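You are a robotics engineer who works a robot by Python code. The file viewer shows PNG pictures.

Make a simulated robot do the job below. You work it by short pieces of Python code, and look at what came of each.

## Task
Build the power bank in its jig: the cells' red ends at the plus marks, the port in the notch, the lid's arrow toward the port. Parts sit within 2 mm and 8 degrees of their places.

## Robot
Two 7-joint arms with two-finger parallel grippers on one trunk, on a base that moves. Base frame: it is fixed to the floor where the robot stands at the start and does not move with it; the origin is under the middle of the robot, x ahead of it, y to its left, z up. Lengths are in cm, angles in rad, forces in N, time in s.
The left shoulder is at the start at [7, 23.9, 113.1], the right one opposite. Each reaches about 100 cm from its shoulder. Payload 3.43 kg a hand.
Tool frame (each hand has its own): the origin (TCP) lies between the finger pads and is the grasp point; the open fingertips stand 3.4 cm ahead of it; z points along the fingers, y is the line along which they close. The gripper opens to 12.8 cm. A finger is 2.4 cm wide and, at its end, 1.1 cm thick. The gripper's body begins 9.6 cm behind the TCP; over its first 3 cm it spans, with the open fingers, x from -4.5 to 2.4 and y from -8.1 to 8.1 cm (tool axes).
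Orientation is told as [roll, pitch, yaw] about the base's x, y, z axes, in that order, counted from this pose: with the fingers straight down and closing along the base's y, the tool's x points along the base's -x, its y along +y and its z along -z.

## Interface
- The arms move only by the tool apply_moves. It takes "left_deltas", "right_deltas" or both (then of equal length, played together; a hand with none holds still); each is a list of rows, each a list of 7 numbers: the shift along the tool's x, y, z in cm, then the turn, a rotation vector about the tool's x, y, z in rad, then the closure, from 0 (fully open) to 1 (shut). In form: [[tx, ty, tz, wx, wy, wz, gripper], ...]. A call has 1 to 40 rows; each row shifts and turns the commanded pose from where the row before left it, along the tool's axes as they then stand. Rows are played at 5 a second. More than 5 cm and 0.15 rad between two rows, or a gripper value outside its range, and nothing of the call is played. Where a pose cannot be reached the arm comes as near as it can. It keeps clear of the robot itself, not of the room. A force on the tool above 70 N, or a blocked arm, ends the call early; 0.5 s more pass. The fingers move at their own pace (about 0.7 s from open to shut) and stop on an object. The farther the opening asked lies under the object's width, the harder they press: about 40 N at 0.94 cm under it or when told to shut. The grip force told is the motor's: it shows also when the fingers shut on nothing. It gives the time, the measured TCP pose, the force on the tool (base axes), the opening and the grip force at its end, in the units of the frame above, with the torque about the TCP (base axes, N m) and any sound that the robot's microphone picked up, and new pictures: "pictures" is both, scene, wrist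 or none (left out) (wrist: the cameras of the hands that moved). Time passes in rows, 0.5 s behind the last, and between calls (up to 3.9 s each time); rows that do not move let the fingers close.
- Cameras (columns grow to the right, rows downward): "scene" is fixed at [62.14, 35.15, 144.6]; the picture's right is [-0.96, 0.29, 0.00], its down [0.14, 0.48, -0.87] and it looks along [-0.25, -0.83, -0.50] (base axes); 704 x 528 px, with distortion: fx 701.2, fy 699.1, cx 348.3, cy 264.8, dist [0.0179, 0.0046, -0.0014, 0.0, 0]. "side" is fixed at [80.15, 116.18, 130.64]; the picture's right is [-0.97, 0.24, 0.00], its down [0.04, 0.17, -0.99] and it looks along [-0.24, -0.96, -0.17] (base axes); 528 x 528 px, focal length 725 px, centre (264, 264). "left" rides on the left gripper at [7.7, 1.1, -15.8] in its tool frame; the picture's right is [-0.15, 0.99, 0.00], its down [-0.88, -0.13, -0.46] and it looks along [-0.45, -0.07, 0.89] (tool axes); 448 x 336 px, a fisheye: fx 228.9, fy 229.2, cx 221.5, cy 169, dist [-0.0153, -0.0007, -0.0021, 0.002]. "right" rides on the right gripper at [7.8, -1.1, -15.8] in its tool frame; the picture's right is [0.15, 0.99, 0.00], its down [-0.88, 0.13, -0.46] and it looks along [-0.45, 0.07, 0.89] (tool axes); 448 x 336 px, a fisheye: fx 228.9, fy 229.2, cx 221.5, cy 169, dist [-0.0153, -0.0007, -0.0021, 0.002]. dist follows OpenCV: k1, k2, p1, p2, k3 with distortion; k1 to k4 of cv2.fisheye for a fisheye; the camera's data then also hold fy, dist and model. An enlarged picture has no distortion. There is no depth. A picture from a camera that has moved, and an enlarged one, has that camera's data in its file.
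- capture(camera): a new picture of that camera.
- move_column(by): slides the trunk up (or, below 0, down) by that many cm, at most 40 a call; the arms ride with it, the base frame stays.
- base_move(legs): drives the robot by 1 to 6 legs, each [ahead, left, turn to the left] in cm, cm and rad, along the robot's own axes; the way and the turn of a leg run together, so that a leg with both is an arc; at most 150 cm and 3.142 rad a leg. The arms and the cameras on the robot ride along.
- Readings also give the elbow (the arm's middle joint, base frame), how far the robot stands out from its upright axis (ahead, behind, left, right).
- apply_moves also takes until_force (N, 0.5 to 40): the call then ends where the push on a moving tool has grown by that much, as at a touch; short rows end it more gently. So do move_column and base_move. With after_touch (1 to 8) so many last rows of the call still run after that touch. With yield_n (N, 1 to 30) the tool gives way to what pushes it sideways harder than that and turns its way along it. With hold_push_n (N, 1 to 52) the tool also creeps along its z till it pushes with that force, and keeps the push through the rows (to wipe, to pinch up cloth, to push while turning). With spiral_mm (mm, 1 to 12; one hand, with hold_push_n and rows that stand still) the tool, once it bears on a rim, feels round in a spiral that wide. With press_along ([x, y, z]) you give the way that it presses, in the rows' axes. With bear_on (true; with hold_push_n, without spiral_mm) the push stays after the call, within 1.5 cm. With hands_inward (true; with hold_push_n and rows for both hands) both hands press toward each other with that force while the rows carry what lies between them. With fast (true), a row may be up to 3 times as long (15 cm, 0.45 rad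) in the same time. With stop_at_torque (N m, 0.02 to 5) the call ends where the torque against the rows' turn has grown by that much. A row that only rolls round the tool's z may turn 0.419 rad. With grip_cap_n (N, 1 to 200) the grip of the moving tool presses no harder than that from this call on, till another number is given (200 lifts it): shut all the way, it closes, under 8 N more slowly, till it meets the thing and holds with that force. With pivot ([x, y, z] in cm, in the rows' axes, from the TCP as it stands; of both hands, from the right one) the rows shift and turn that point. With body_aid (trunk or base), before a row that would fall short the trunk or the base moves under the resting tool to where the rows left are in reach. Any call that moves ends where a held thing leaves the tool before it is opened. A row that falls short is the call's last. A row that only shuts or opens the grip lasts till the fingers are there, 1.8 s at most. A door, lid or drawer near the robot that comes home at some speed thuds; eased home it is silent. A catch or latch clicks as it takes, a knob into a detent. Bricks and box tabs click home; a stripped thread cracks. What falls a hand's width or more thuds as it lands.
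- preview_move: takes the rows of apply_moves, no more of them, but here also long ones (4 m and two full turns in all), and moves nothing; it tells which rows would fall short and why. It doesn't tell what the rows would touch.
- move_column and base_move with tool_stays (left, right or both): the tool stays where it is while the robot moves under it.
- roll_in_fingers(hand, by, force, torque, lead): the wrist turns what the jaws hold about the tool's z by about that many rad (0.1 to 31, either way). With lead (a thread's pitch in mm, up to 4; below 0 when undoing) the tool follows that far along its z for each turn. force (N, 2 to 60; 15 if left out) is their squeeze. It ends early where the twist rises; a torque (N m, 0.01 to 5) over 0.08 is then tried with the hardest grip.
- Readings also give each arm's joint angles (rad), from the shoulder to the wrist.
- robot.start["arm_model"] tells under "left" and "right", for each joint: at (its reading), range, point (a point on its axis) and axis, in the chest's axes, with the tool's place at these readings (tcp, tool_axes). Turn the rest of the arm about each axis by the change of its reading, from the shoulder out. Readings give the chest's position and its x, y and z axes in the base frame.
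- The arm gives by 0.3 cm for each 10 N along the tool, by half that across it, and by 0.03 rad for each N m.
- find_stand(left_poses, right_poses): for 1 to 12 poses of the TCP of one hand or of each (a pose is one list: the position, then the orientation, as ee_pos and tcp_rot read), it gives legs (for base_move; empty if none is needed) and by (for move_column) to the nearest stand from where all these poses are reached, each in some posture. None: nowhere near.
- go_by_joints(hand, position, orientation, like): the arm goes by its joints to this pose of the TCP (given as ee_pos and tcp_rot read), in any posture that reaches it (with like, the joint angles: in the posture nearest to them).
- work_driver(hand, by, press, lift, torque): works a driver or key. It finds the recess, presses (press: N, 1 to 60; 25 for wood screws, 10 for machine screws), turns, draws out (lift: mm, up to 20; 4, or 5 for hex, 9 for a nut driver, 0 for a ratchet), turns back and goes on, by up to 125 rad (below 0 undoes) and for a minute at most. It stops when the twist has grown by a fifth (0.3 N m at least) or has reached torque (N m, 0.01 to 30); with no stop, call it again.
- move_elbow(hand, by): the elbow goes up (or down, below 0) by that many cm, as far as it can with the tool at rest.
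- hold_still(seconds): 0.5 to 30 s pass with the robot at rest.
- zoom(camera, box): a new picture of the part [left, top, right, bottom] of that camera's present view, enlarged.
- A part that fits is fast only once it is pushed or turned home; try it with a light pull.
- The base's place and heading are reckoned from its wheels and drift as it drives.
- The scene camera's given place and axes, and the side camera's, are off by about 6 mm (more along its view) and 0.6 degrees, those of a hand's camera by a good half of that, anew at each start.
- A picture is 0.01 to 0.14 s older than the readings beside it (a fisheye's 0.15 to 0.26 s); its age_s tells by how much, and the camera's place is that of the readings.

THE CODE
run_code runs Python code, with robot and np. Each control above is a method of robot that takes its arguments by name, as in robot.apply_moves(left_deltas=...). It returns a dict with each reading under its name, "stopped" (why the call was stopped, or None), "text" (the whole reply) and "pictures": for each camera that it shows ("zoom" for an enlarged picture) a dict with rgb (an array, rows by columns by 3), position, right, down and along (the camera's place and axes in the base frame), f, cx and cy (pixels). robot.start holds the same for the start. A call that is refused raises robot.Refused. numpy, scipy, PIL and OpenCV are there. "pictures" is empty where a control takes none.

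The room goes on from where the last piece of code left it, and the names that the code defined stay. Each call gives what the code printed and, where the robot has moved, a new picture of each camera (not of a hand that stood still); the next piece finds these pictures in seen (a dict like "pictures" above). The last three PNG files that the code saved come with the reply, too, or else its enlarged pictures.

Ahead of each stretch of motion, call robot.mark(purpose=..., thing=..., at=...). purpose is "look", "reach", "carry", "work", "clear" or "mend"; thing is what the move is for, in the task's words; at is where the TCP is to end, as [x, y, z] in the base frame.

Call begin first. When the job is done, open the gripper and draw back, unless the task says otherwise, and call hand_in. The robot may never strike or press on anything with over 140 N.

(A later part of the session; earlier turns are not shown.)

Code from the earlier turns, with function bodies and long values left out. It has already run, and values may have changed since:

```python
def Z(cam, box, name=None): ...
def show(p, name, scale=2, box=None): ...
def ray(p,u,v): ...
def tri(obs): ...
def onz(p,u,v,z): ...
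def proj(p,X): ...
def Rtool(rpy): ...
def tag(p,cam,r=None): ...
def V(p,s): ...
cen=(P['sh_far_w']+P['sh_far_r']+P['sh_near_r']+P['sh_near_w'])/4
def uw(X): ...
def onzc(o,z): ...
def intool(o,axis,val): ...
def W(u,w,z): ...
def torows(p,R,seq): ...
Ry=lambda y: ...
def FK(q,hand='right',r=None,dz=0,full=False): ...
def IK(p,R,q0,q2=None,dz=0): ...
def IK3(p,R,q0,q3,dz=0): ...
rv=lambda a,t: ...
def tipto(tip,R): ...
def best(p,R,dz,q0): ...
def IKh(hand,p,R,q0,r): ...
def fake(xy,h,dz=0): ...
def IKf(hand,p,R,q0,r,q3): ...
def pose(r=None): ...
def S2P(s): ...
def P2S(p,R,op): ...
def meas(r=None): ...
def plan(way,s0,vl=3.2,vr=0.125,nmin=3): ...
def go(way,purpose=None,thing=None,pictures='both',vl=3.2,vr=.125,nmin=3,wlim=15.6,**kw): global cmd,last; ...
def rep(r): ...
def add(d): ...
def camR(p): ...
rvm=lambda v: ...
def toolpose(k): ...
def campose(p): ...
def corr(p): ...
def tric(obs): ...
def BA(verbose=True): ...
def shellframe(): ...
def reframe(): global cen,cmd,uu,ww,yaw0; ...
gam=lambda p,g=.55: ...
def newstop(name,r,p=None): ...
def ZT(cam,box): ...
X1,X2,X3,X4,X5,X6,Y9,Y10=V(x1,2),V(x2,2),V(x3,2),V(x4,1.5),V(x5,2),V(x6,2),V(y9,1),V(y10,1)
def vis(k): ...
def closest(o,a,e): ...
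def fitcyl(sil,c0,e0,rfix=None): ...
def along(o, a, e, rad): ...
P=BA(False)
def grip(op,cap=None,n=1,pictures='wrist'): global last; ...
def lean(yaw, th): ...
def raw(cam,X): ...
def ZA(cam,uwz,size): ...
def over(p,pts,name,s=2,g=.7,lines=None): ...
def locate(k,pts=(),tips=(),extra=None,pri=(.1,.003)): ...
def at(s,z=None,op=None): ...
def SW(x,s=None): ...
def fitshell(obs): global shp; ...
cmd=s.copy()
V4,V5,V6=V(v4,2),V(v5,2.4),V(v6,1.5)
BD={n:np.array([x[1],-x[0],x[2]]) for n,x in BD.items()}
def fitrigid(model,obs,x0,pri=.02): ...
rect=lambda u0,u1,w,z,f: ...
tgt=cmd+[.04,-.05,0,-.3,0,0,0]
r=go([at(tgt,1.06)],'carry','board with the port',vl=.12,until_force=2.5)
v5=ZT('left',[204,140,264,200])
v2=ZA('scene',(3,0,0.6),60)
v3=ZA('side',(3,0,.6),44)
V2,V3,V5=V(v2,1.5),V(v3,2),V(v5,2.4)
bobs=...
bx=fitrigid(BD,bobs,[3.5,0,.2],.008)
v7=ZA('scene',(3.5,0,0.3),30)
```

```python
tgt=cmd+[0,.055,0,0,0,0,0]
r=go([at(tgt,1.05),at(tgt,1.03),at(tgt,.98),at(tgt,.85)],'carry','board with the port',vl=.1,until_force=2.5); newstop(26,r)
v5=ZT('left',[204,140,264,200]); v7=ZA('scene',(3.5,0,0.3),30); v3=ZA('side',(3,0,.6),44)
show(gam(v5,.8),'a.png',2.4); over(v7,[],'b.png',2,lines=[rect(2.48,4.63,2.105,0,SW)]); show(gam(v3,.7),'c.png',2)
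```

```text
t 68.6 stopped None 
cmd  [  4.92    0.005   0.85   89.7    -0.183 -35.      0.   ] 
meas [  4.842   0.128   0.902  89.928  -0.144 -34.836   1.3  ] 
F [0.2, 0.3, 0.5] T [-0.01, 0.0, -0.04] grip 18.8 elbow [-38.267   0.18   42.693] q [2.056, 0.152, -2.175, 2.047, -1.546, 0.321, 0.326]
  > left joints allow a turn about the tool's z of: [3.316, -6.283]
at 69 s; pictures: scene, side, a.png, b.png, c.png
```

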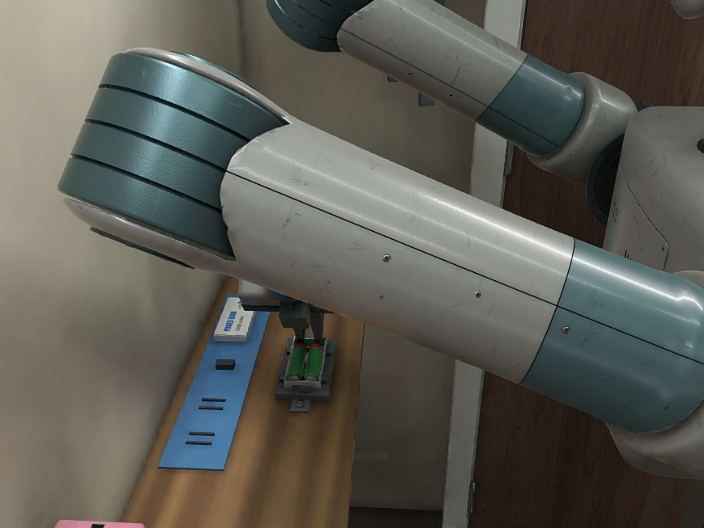

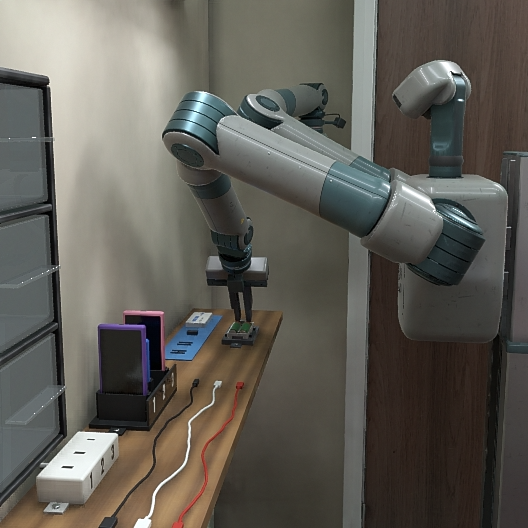

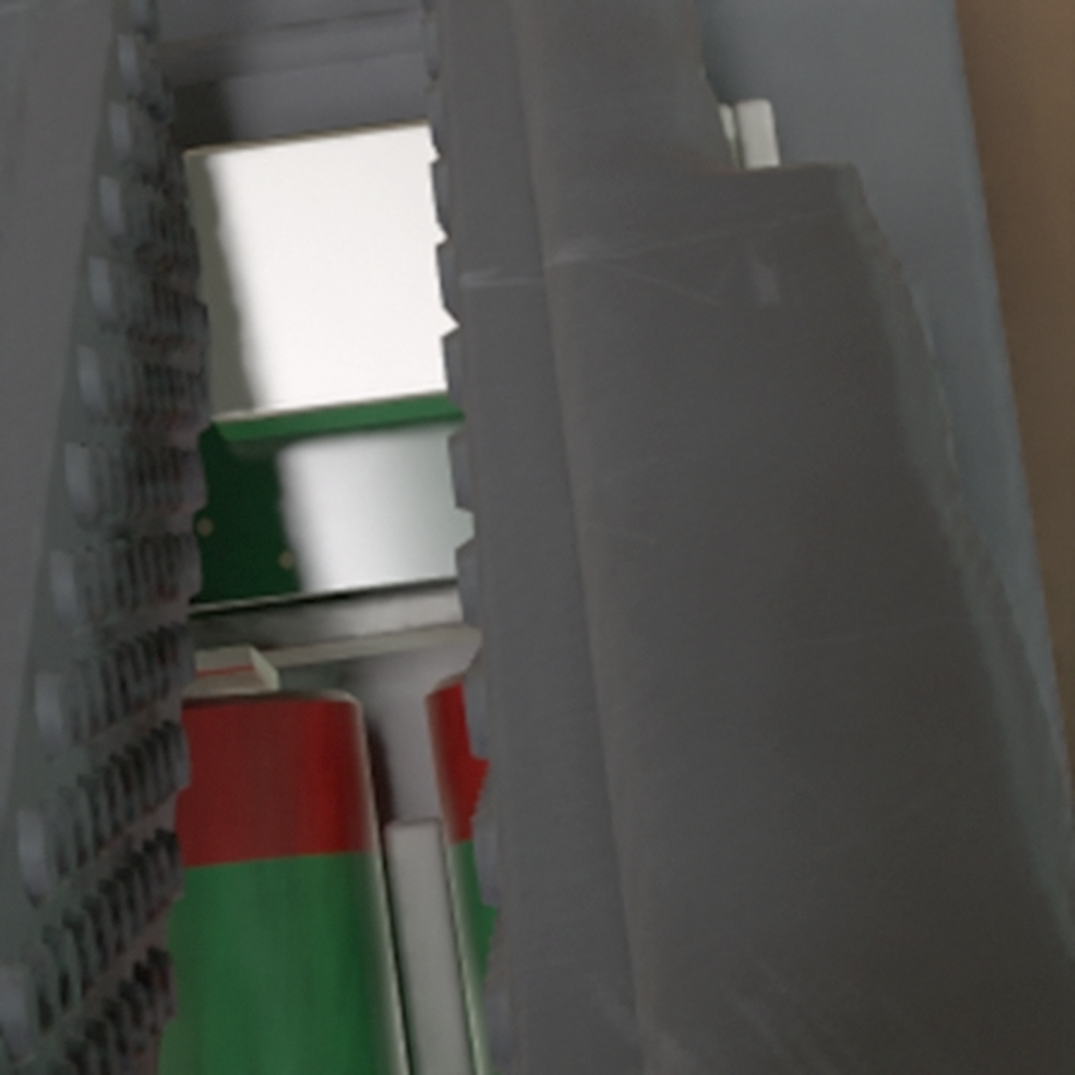

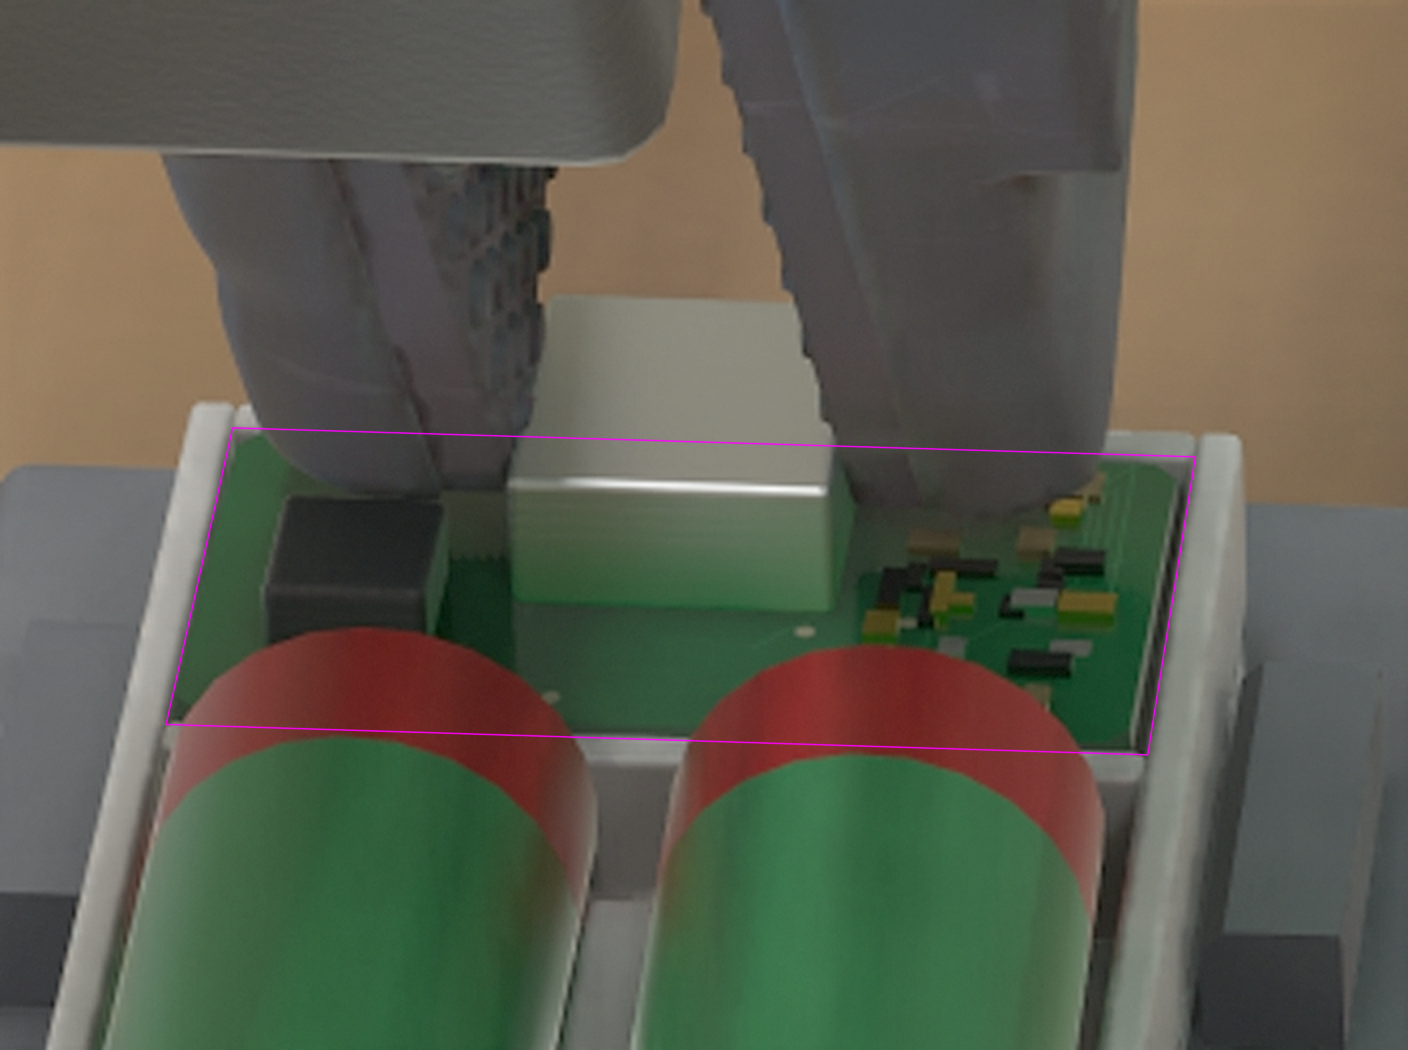

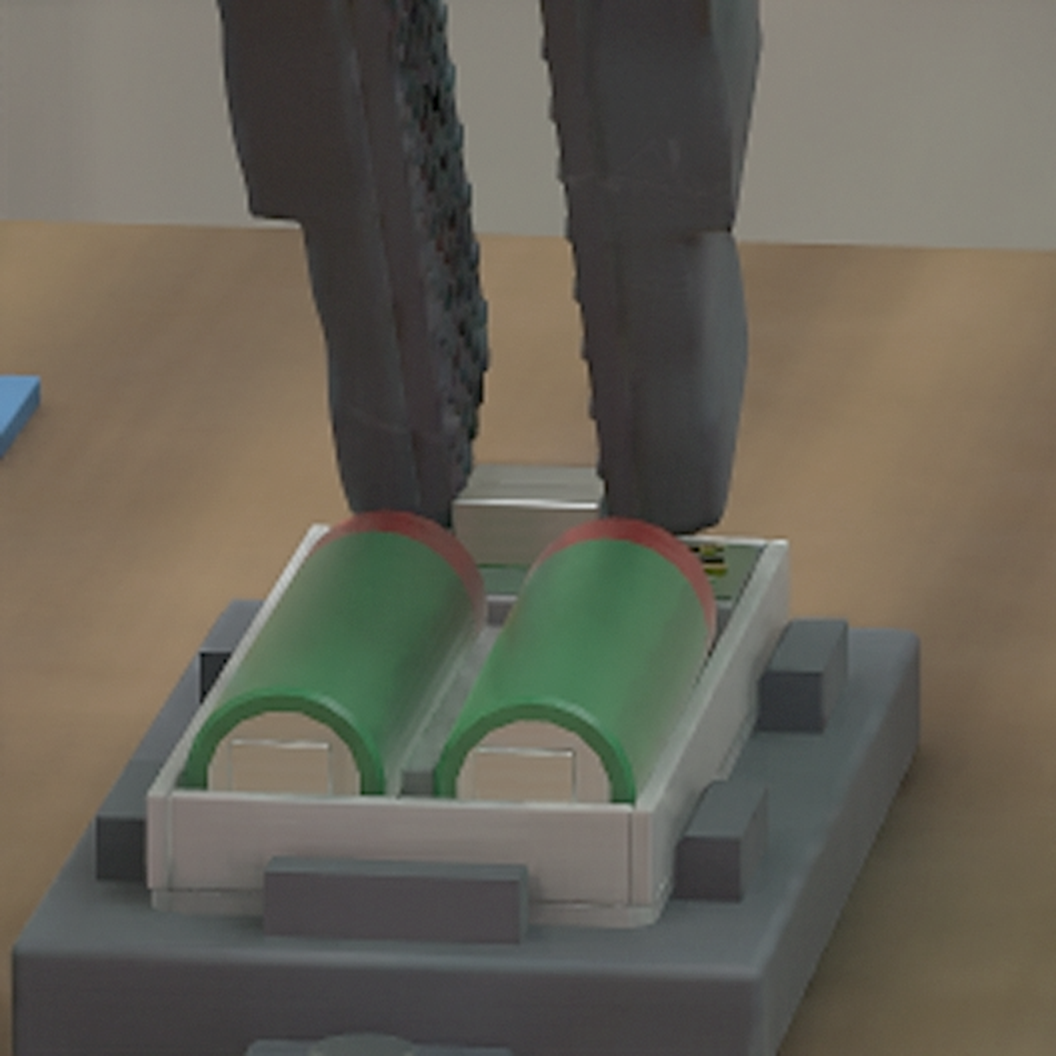

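```python
tgt=cmd+[0,-.015,0,0,0,0,0]
r=go([at(tgt,.7),at(tgt,.03)],'carry','board with the port',vl=.12,until_force=4); newstop(27,r)
v5=ZT('left',[204,140,264,200]); v7=ZA('scene',(3.5,0,0.3),30); v3=ZA('side',(3,0,.6),44)
show(gam(v5,.8),'a.png',2.4); over(v7,[],'b.png',2); show(gam(v3,.7),'c.png',2)
```

```text
t 70.6 stopped None 
cmd  [  4.92   -0.01    0.03   89.7    -0.183 -35.      0.   ] 
meas [  4.849   0.164   0.058  89.906  -0.057 -35.008   1.3  ] 
F [-0.9, 0.0, 2.8] T [-0.03, 0.03, -0.02] grip 19.4 elbow [-37.936   0.294  42.543] q [2.046, 0.147, -2.187, 2.046, -1.587, 0.311, 0.358]
  > left joints allow a turn about the tool's z of: [4.712, -2.618]
at 71 s; pictures: scene, left, side, a.png, b.png, c.png
```

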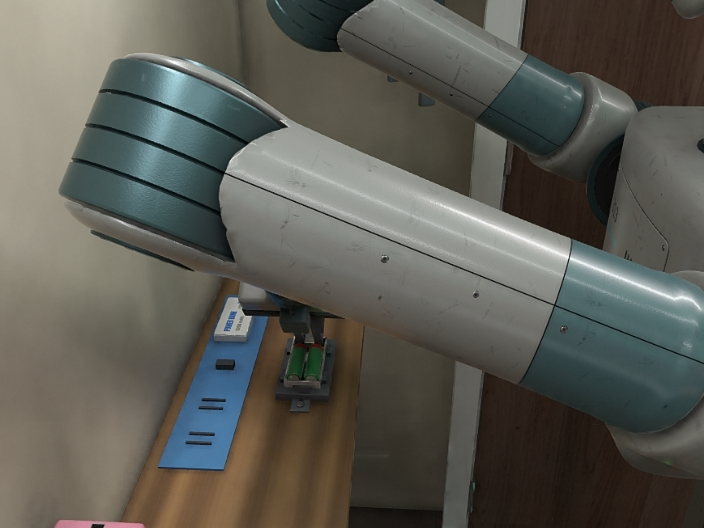

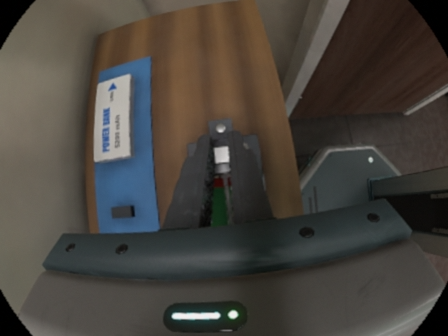

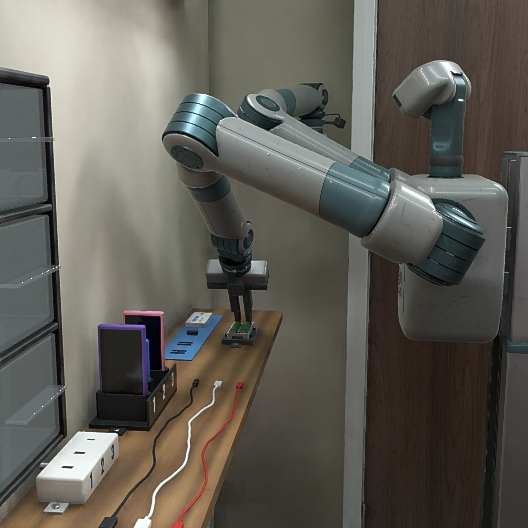

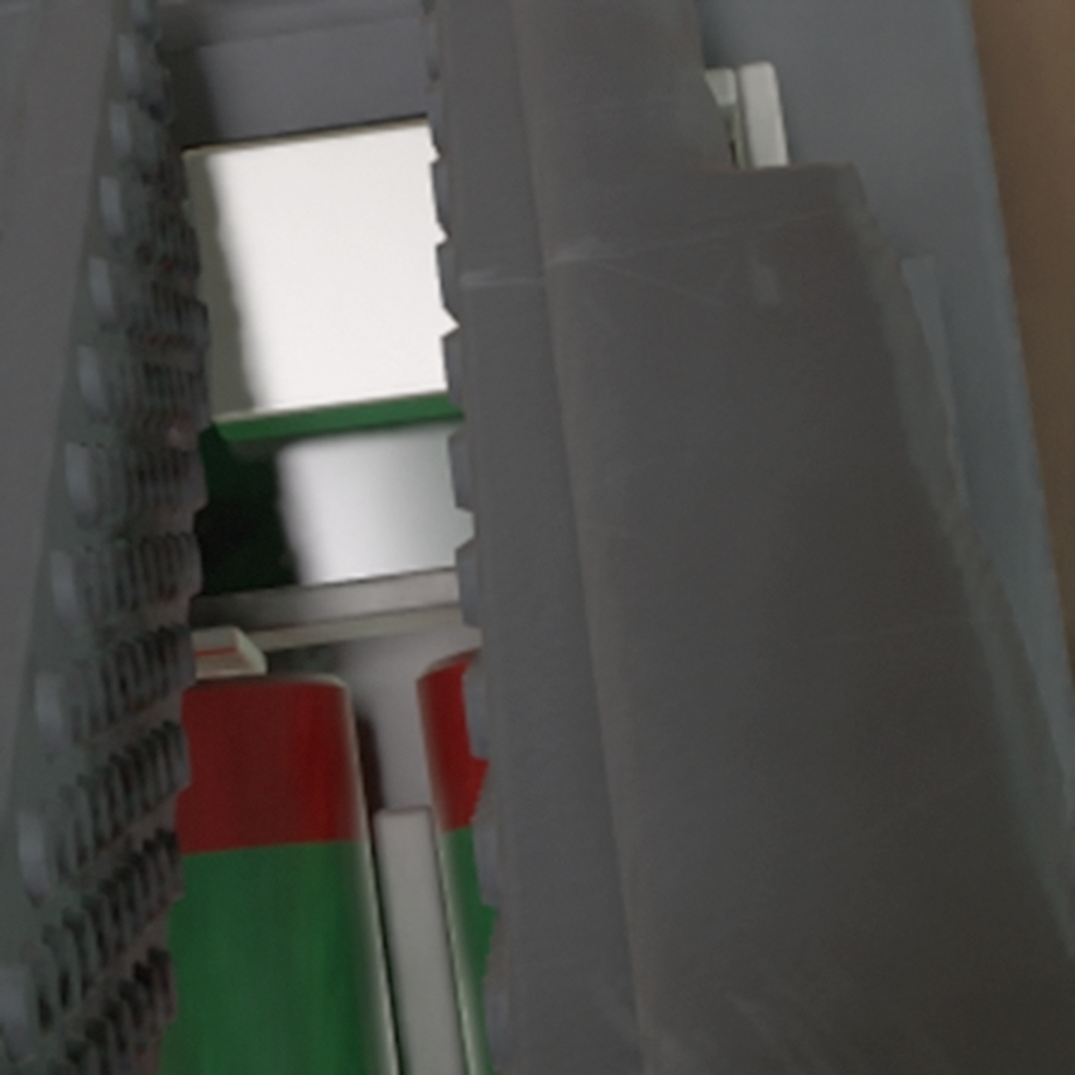

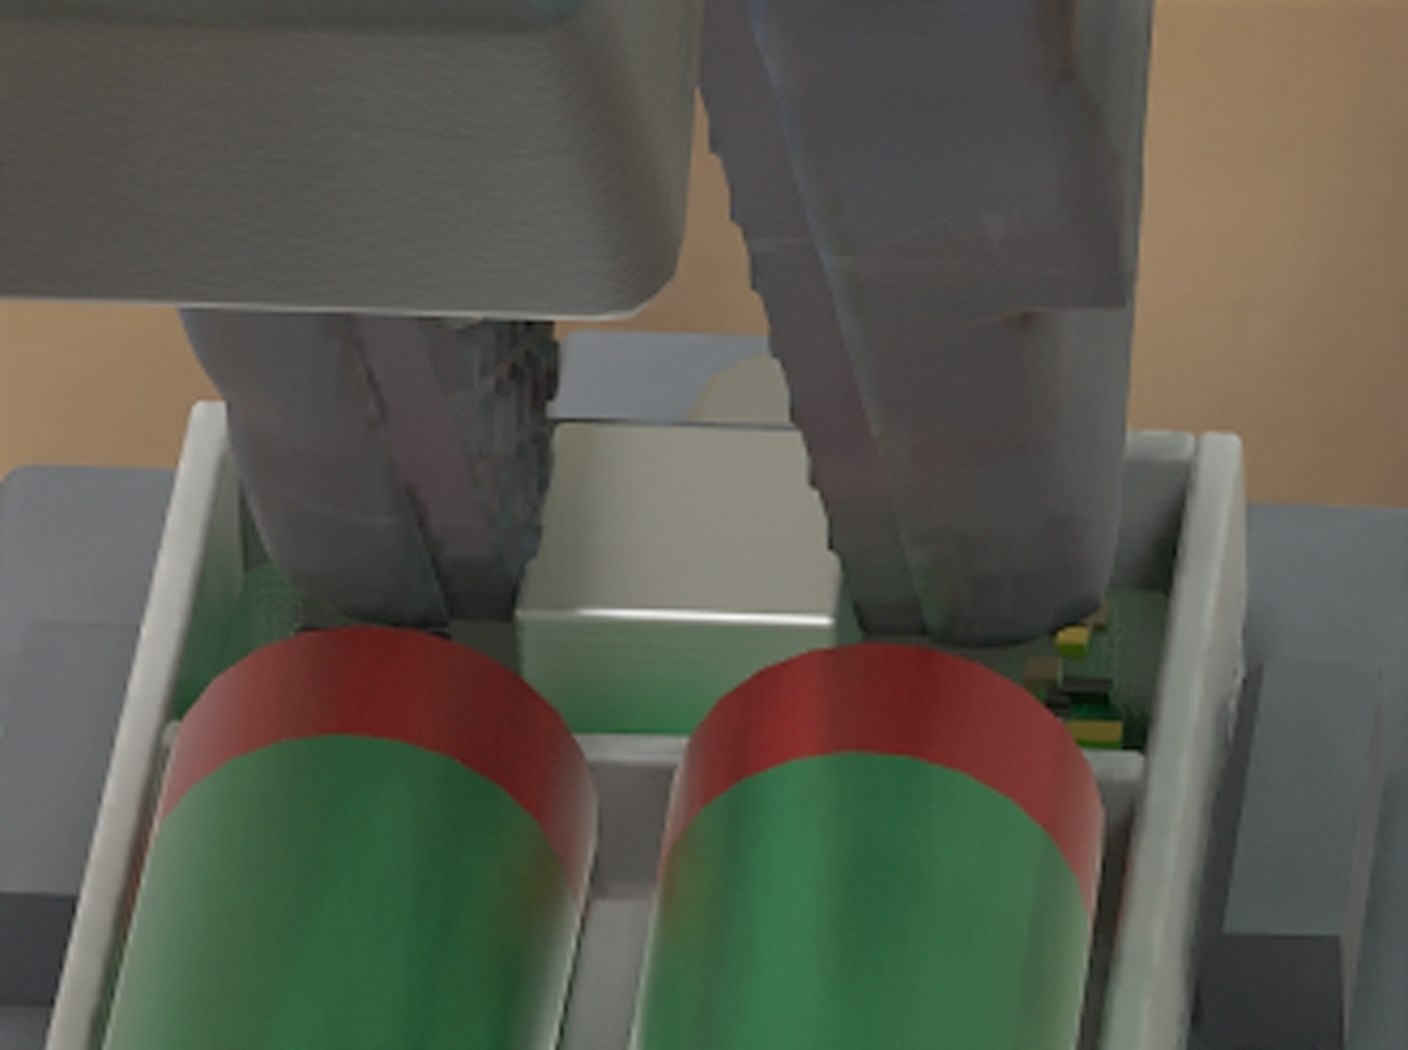

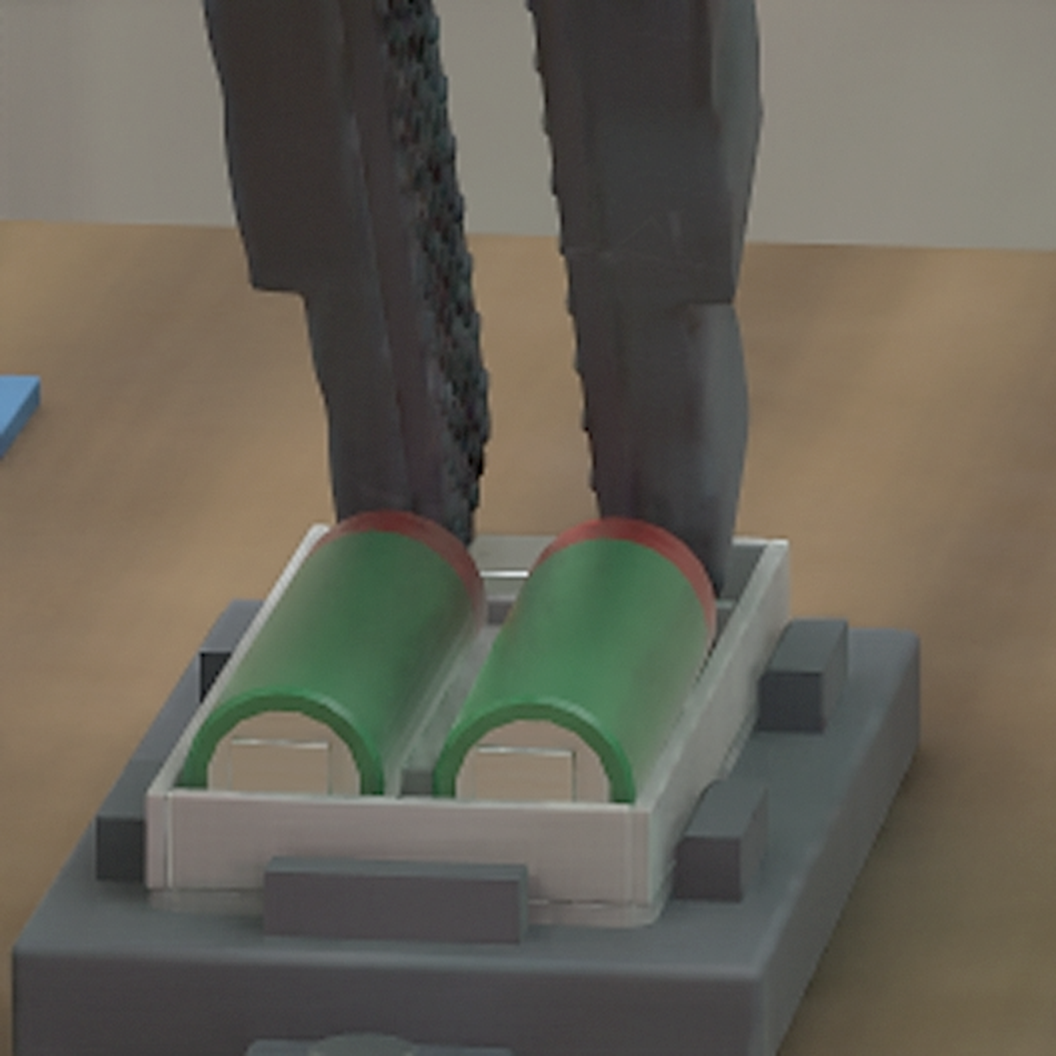

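```python
robot.mark(purpose='clear',thing='board with the port',at=[float(x) for x in S2P(cmd)[0]])
v7a=v7; v3a=v3
r=grip(1.7,pictures='both'); newstop(28,r)
v5=ZT('left',[204,140,264,200]); v7=ZA('scene',(3.5,0,0.3),30); v3=ZA('side',(3,0,.6),44)
show(gam(v5,.8),'a.png',2.4); over(v7,[],'b.png',2); show(gam(v3,.7),'c.png',5,(190,230,410,330))
```

```text
t 71.2 stopped None 
cmd  [  4.92   -0.01    0.03   89.7    -0.183 -35.      1.7  ] 
meas [  4.758   0.108   0.094  89.909  -0.206 -35.179   1.68 ] 
F [0.1, 2.2, 2.9] T [0.0, 0.02, -0.03] grip 0.2 elbow [-37.642   0.309  42.443] q [2.044, 0.148, -2.187, 2.047, -1.59, 0.309, 0.36]
  > left joints allow a turn about the tool's z of: [4.712, -2.618]
at 71 s; pictures: scene, left, side, a.png, b.png, c.png
```

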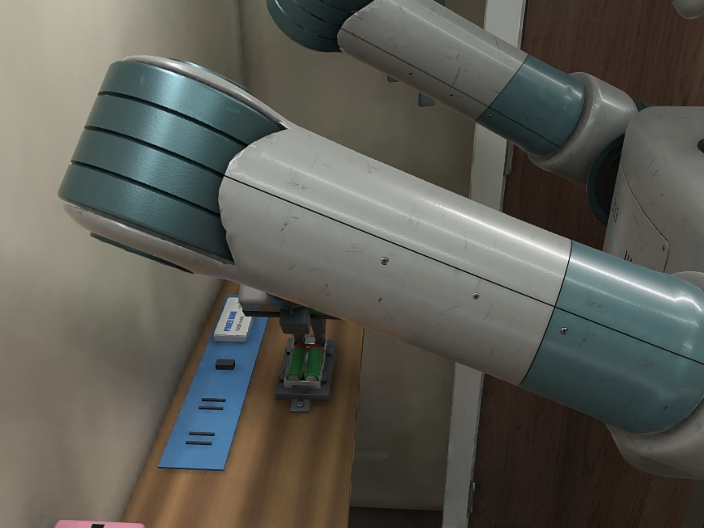

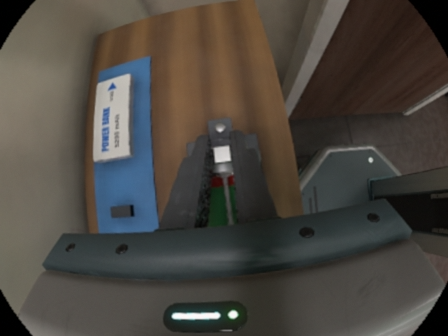

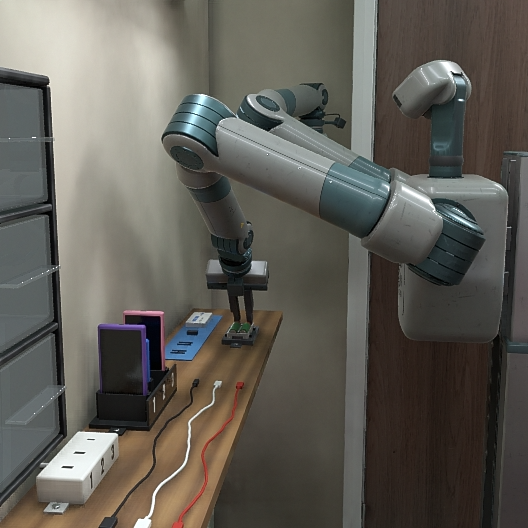

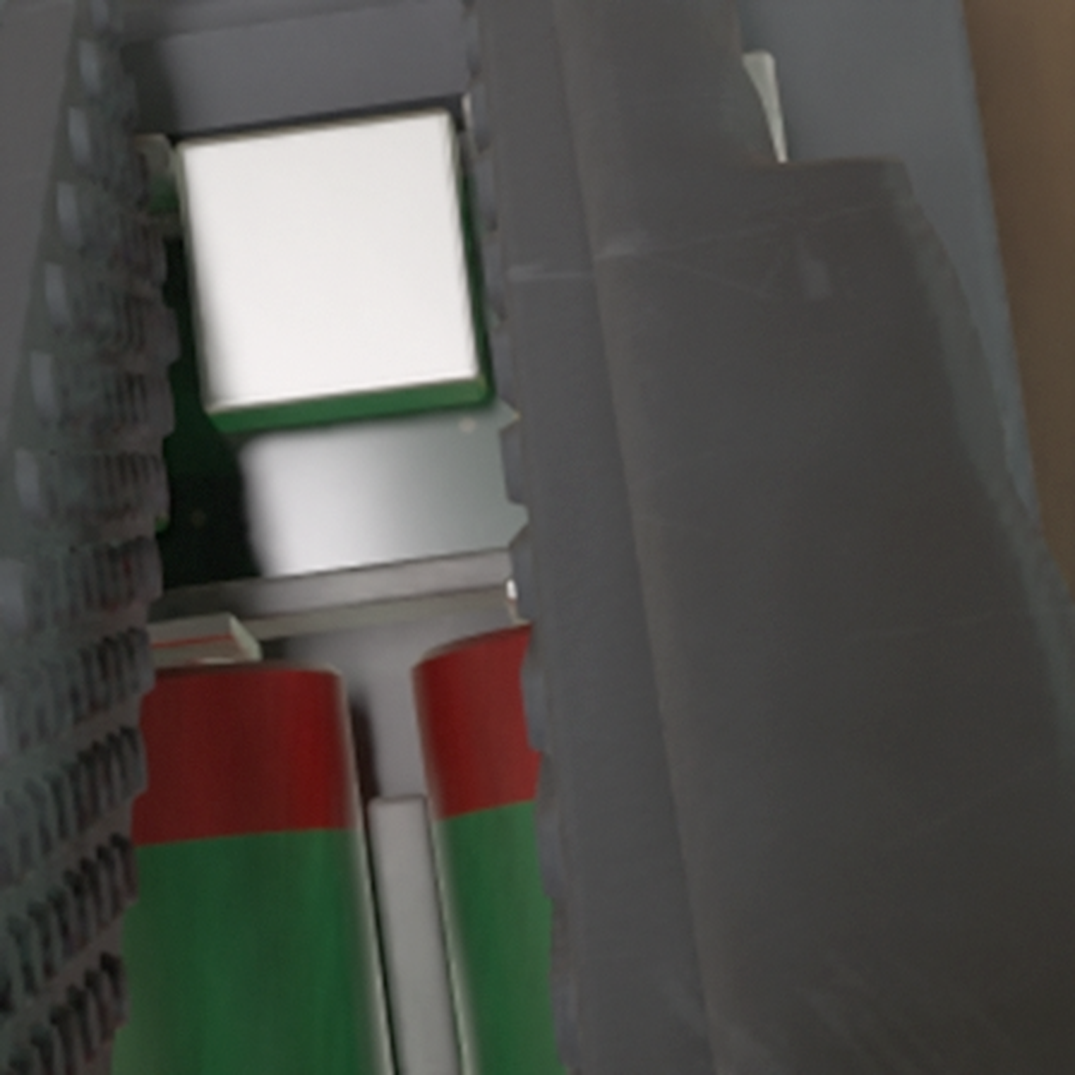

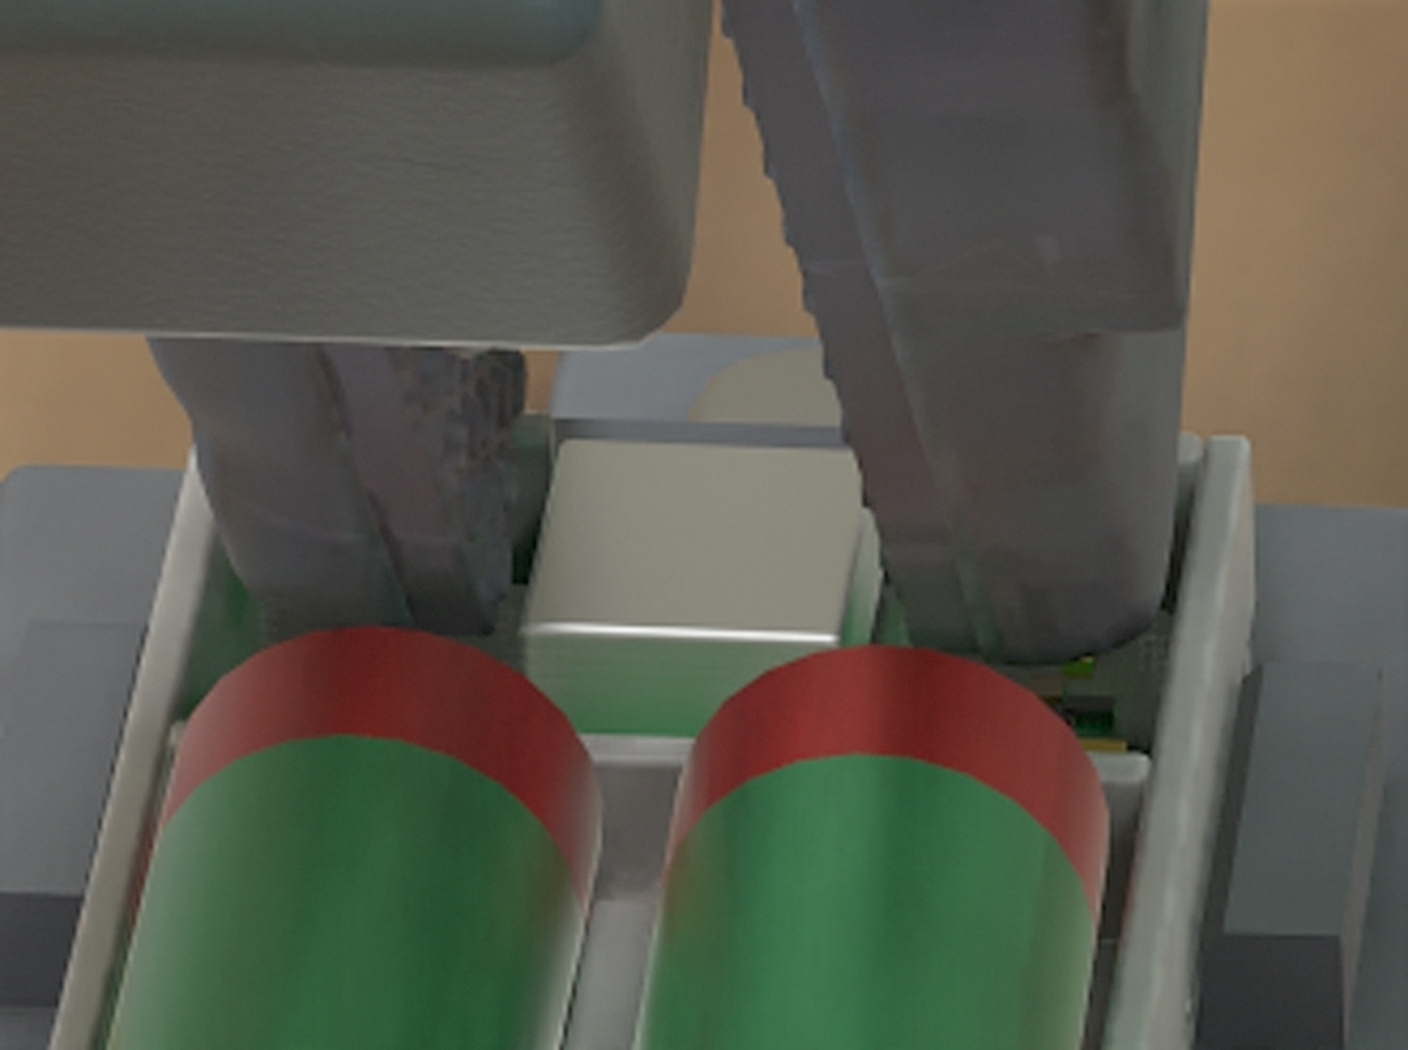

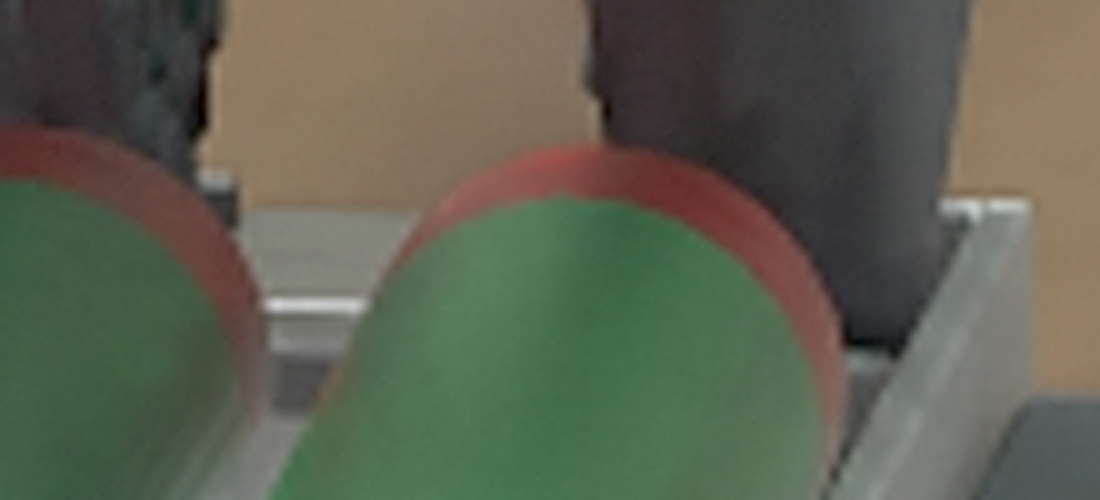

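```python
zl=np.mean([P[n][2] for n in('arrow_tip','arrow_w','arrow_r','P_bot','P_top')]); print('lid top',zl-cen[2])
for n,o in [('w',X3(135,326)),('w',X3(712,306)),('r',X3(110,620)),('r',X3(665,602)),('near',X3(106,348)),('near',X3(81,598)),('far',X3(729,325)),('far',X3(686,585)),('near',Y10(185,337)),('near',Y10(365,301)),('r',Y10(376,280)),('r',Y10(303,5)),('w',Y10(157,320)),('w',Y10(52,8))]: print(n,uw(onzc(o,zl)))
for n in('arrow_tip','arrow_w','arrow_r','P_bot','P_top','lid_nr_bot'): print(n,uw(P[n]))
pickL=np.array([10.32,11.5,-1.5,0,4,0,11.])
way=[[4.85,0,1.0,*lean(90,35),1.7],[4.9,.3,2.4,88,0,-33,1.7],[7.3,5.5,3.3,42,3,-16,8],[10.1,11.1,2.2,2,4,-1,11],at(pickL,.6)]
print(robot.preview_move(left_deltas=plan(way+[pickL],cmd,1.5,.125)[0])['text'],plan(way,cmd,1.5,.125)[1])
r=go(way,'reach','lid',vl=1.5,vr=.125); newstop(29,r)
w1=ZA('side',(10,11.5,-.5),50); w2=ZT('left',[140,70,305,235]); w3=ZA('scene',(10,11.5,0),66)
show(gam(w1,.7),'a.png',2); show(gam(w2,.7),'b.png',2.4); show(gam(w3,.7),'c.png',1.5)
```

```text
lid top -0.5870811692419267
w [ 5.889 13.832 -0.587]
w [14.77  13.814 -0.587]
r [ 5.94   9.216 -0.587]
r [14.798  9.211 -0.587]
near [ 5.47  13.513 -0.587]
near [ 5.44   9.59  -0.587]
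far [15.08  13.517 -0.587]
far [15.088  9.474 -0.587]
near [ 5.487 13.359 -0.587]
near [ 5.494  9.564 -0.587]
r [ 5.779  9.234 -0.587]
r [ 9.812  9.211 -0.587]
w [ 5.833 13.803 -0.587]
w [10.47  13.792 -0.587]
arrow_tip [14.55  11.538 -0.593]
arrow_w [13.595 12.167 -0.603]
arrow_r [13.583 10.867 -0.612]
P_bot [ 6.344 11.66  -0.571]
P_top [ 6.329 12.605 -0.556]
lid_nr_bot [ 5.503  9.216 -1.794]
every row is in reach 15.181960472521572
t 75.5 stopped None 
cmd  [10.32 11.5   0.6   0.    4.    0.   11.  ] 
meas [10.266 11.595  0.552 -0.044  4.24   0.111 11.   ] 
F [-0.2, 0.7, -0.5] T [0.03, 0.01, -0.02] grip 0.1 elbow [-21.549   0.449  35.953] q [1.873, -0.23, -1.927, 1.227, -1.211, 1.278, -1.733]
  > left joints allow a turn about the tool's z of: [1.222, -2.793]
at 76 s; pictures: scene, left, side, a.png, b.png, c.png
```

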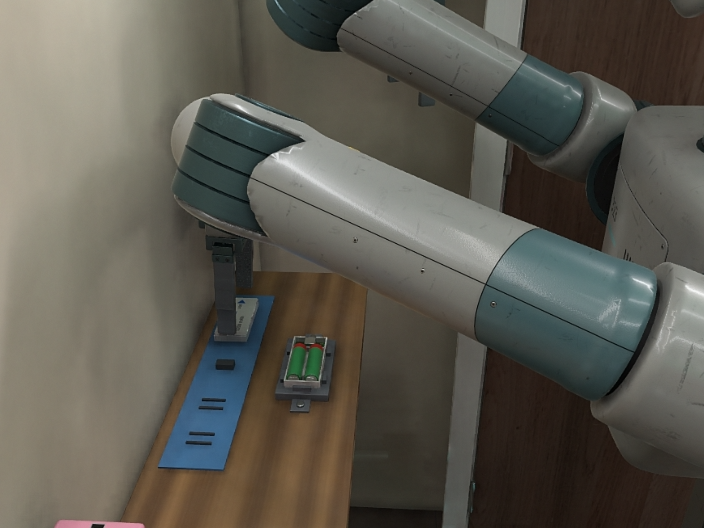

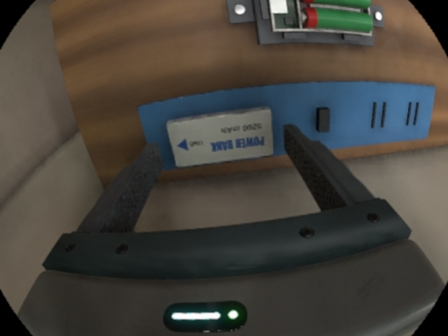

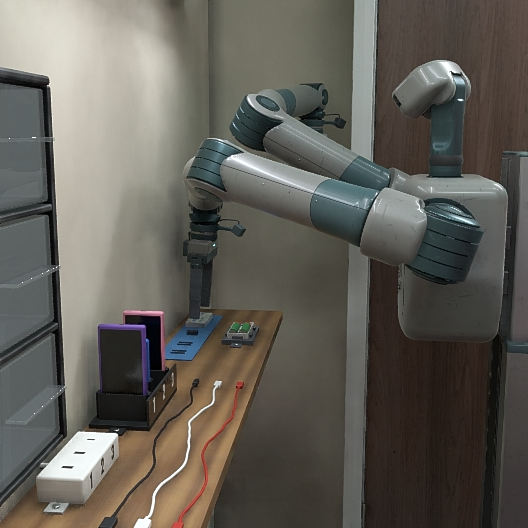

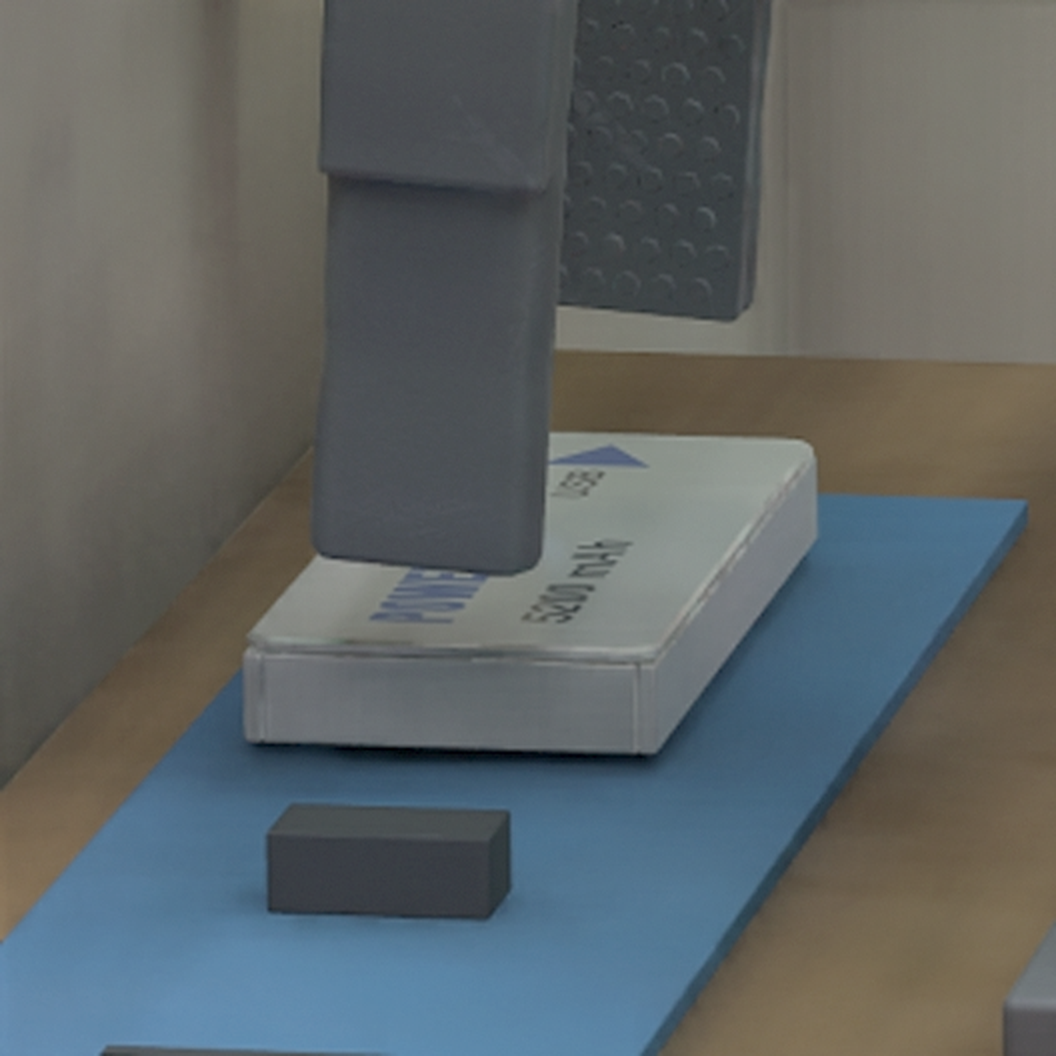

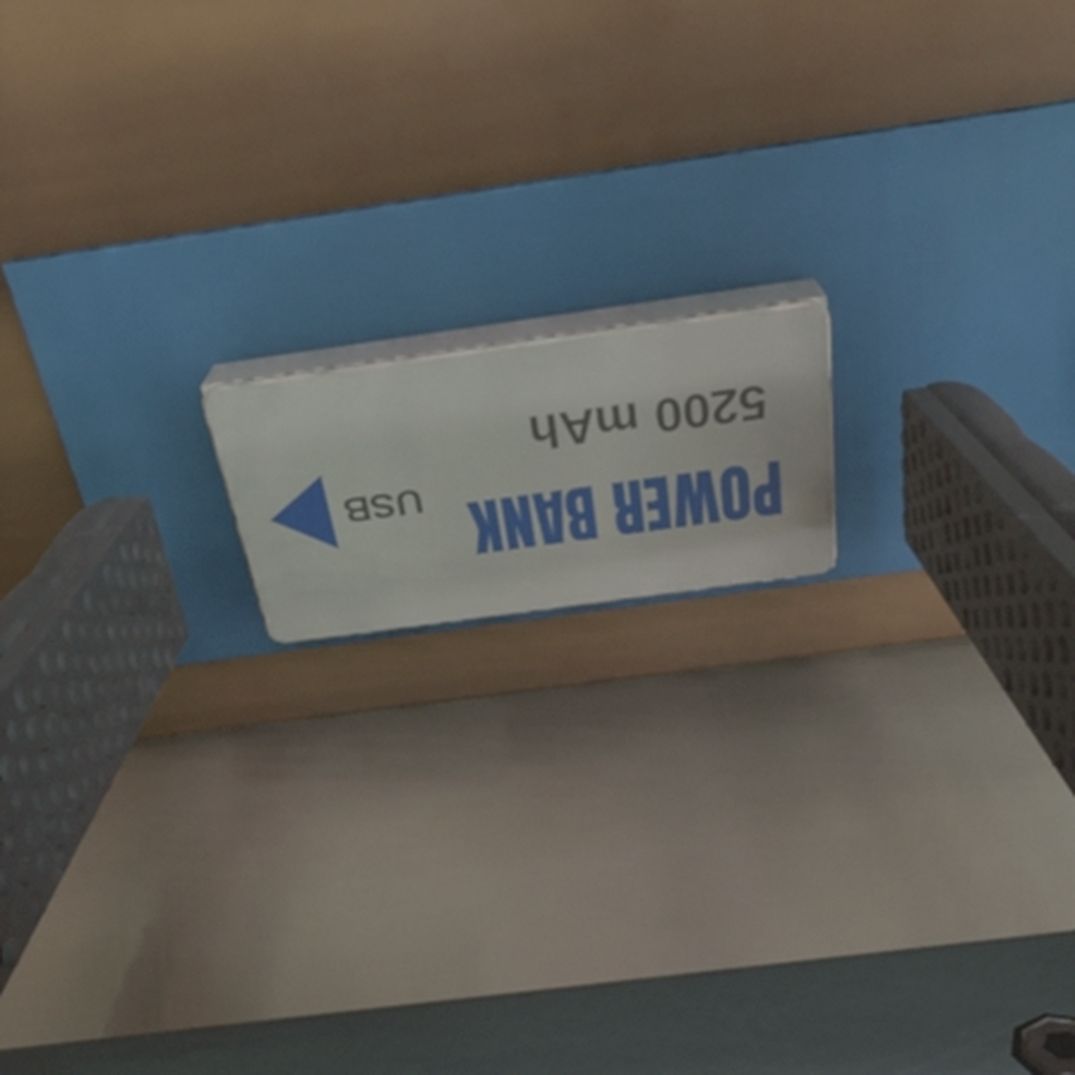

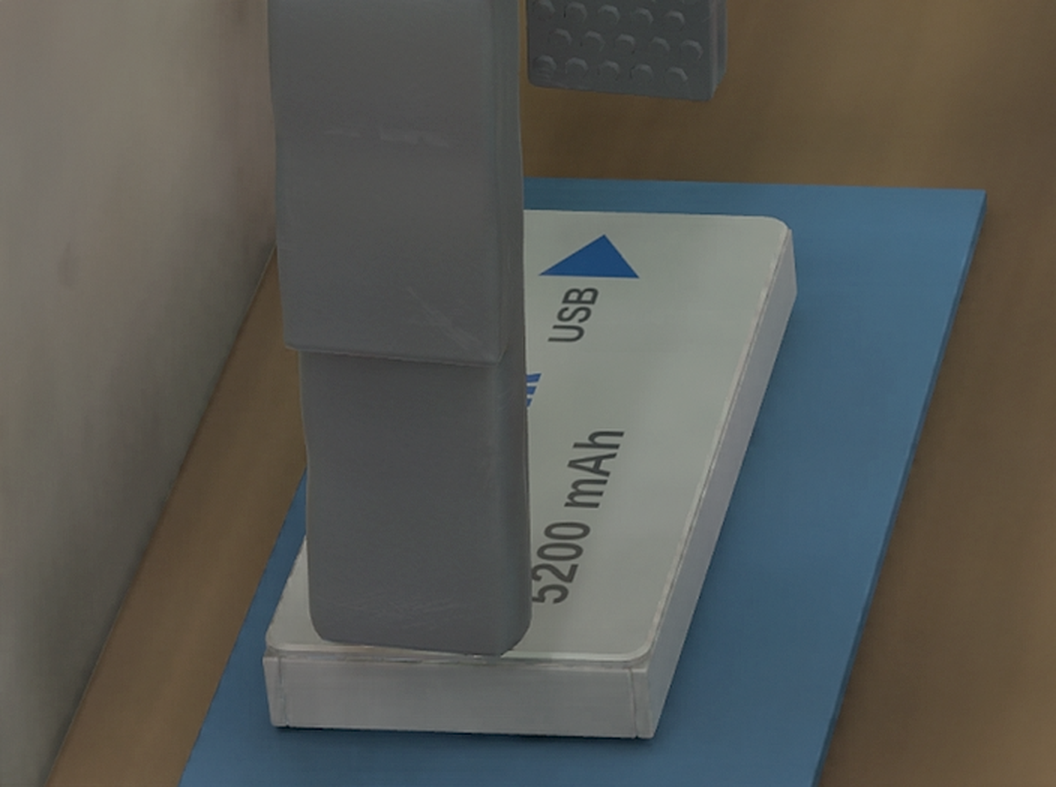

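```python
W1,W2,W3=V(w1,2),V(w2,2.4),V(w3,1.5)
v=locate(29,[('arrow_tip',W2(272,519)),('arrow_w',W2(339,549)),('arrow_r',W2(321,475)),('P_bot',W2(779,460)),('P_top',W2(782,513)),('mat_far_r',W2(2,264))],[([0,6.5,3.39],W1(420,567)),([0,6.5,3.39],W3(412,648))])
j1=ZA('scene',(0,0,0),62); j2=ZT('left',[255,0,325,50]); j3=ZA('side',(0,0,0),44)
show(gam(j1,.8),'a.png',1.5); show(gam(j2,.8),'b.png',2); show(gam(j3,.8),'c.png',2)
```

```text
loc res [-0.8 -0.5  1.1 -0.9  0.5  0.6 -0.9  1.1 -1.1 -0.7 -0.7 -0.3  1.1 -0.4  1.5  0.4 -0.5  0.6 -0.5 -0.3  0.3 -0.6]
vis [10.321 11.506  0.684  0.127  4.154 -0.064 11.   ]
at 76 s; pictures: a.png, b.png, c.png
```

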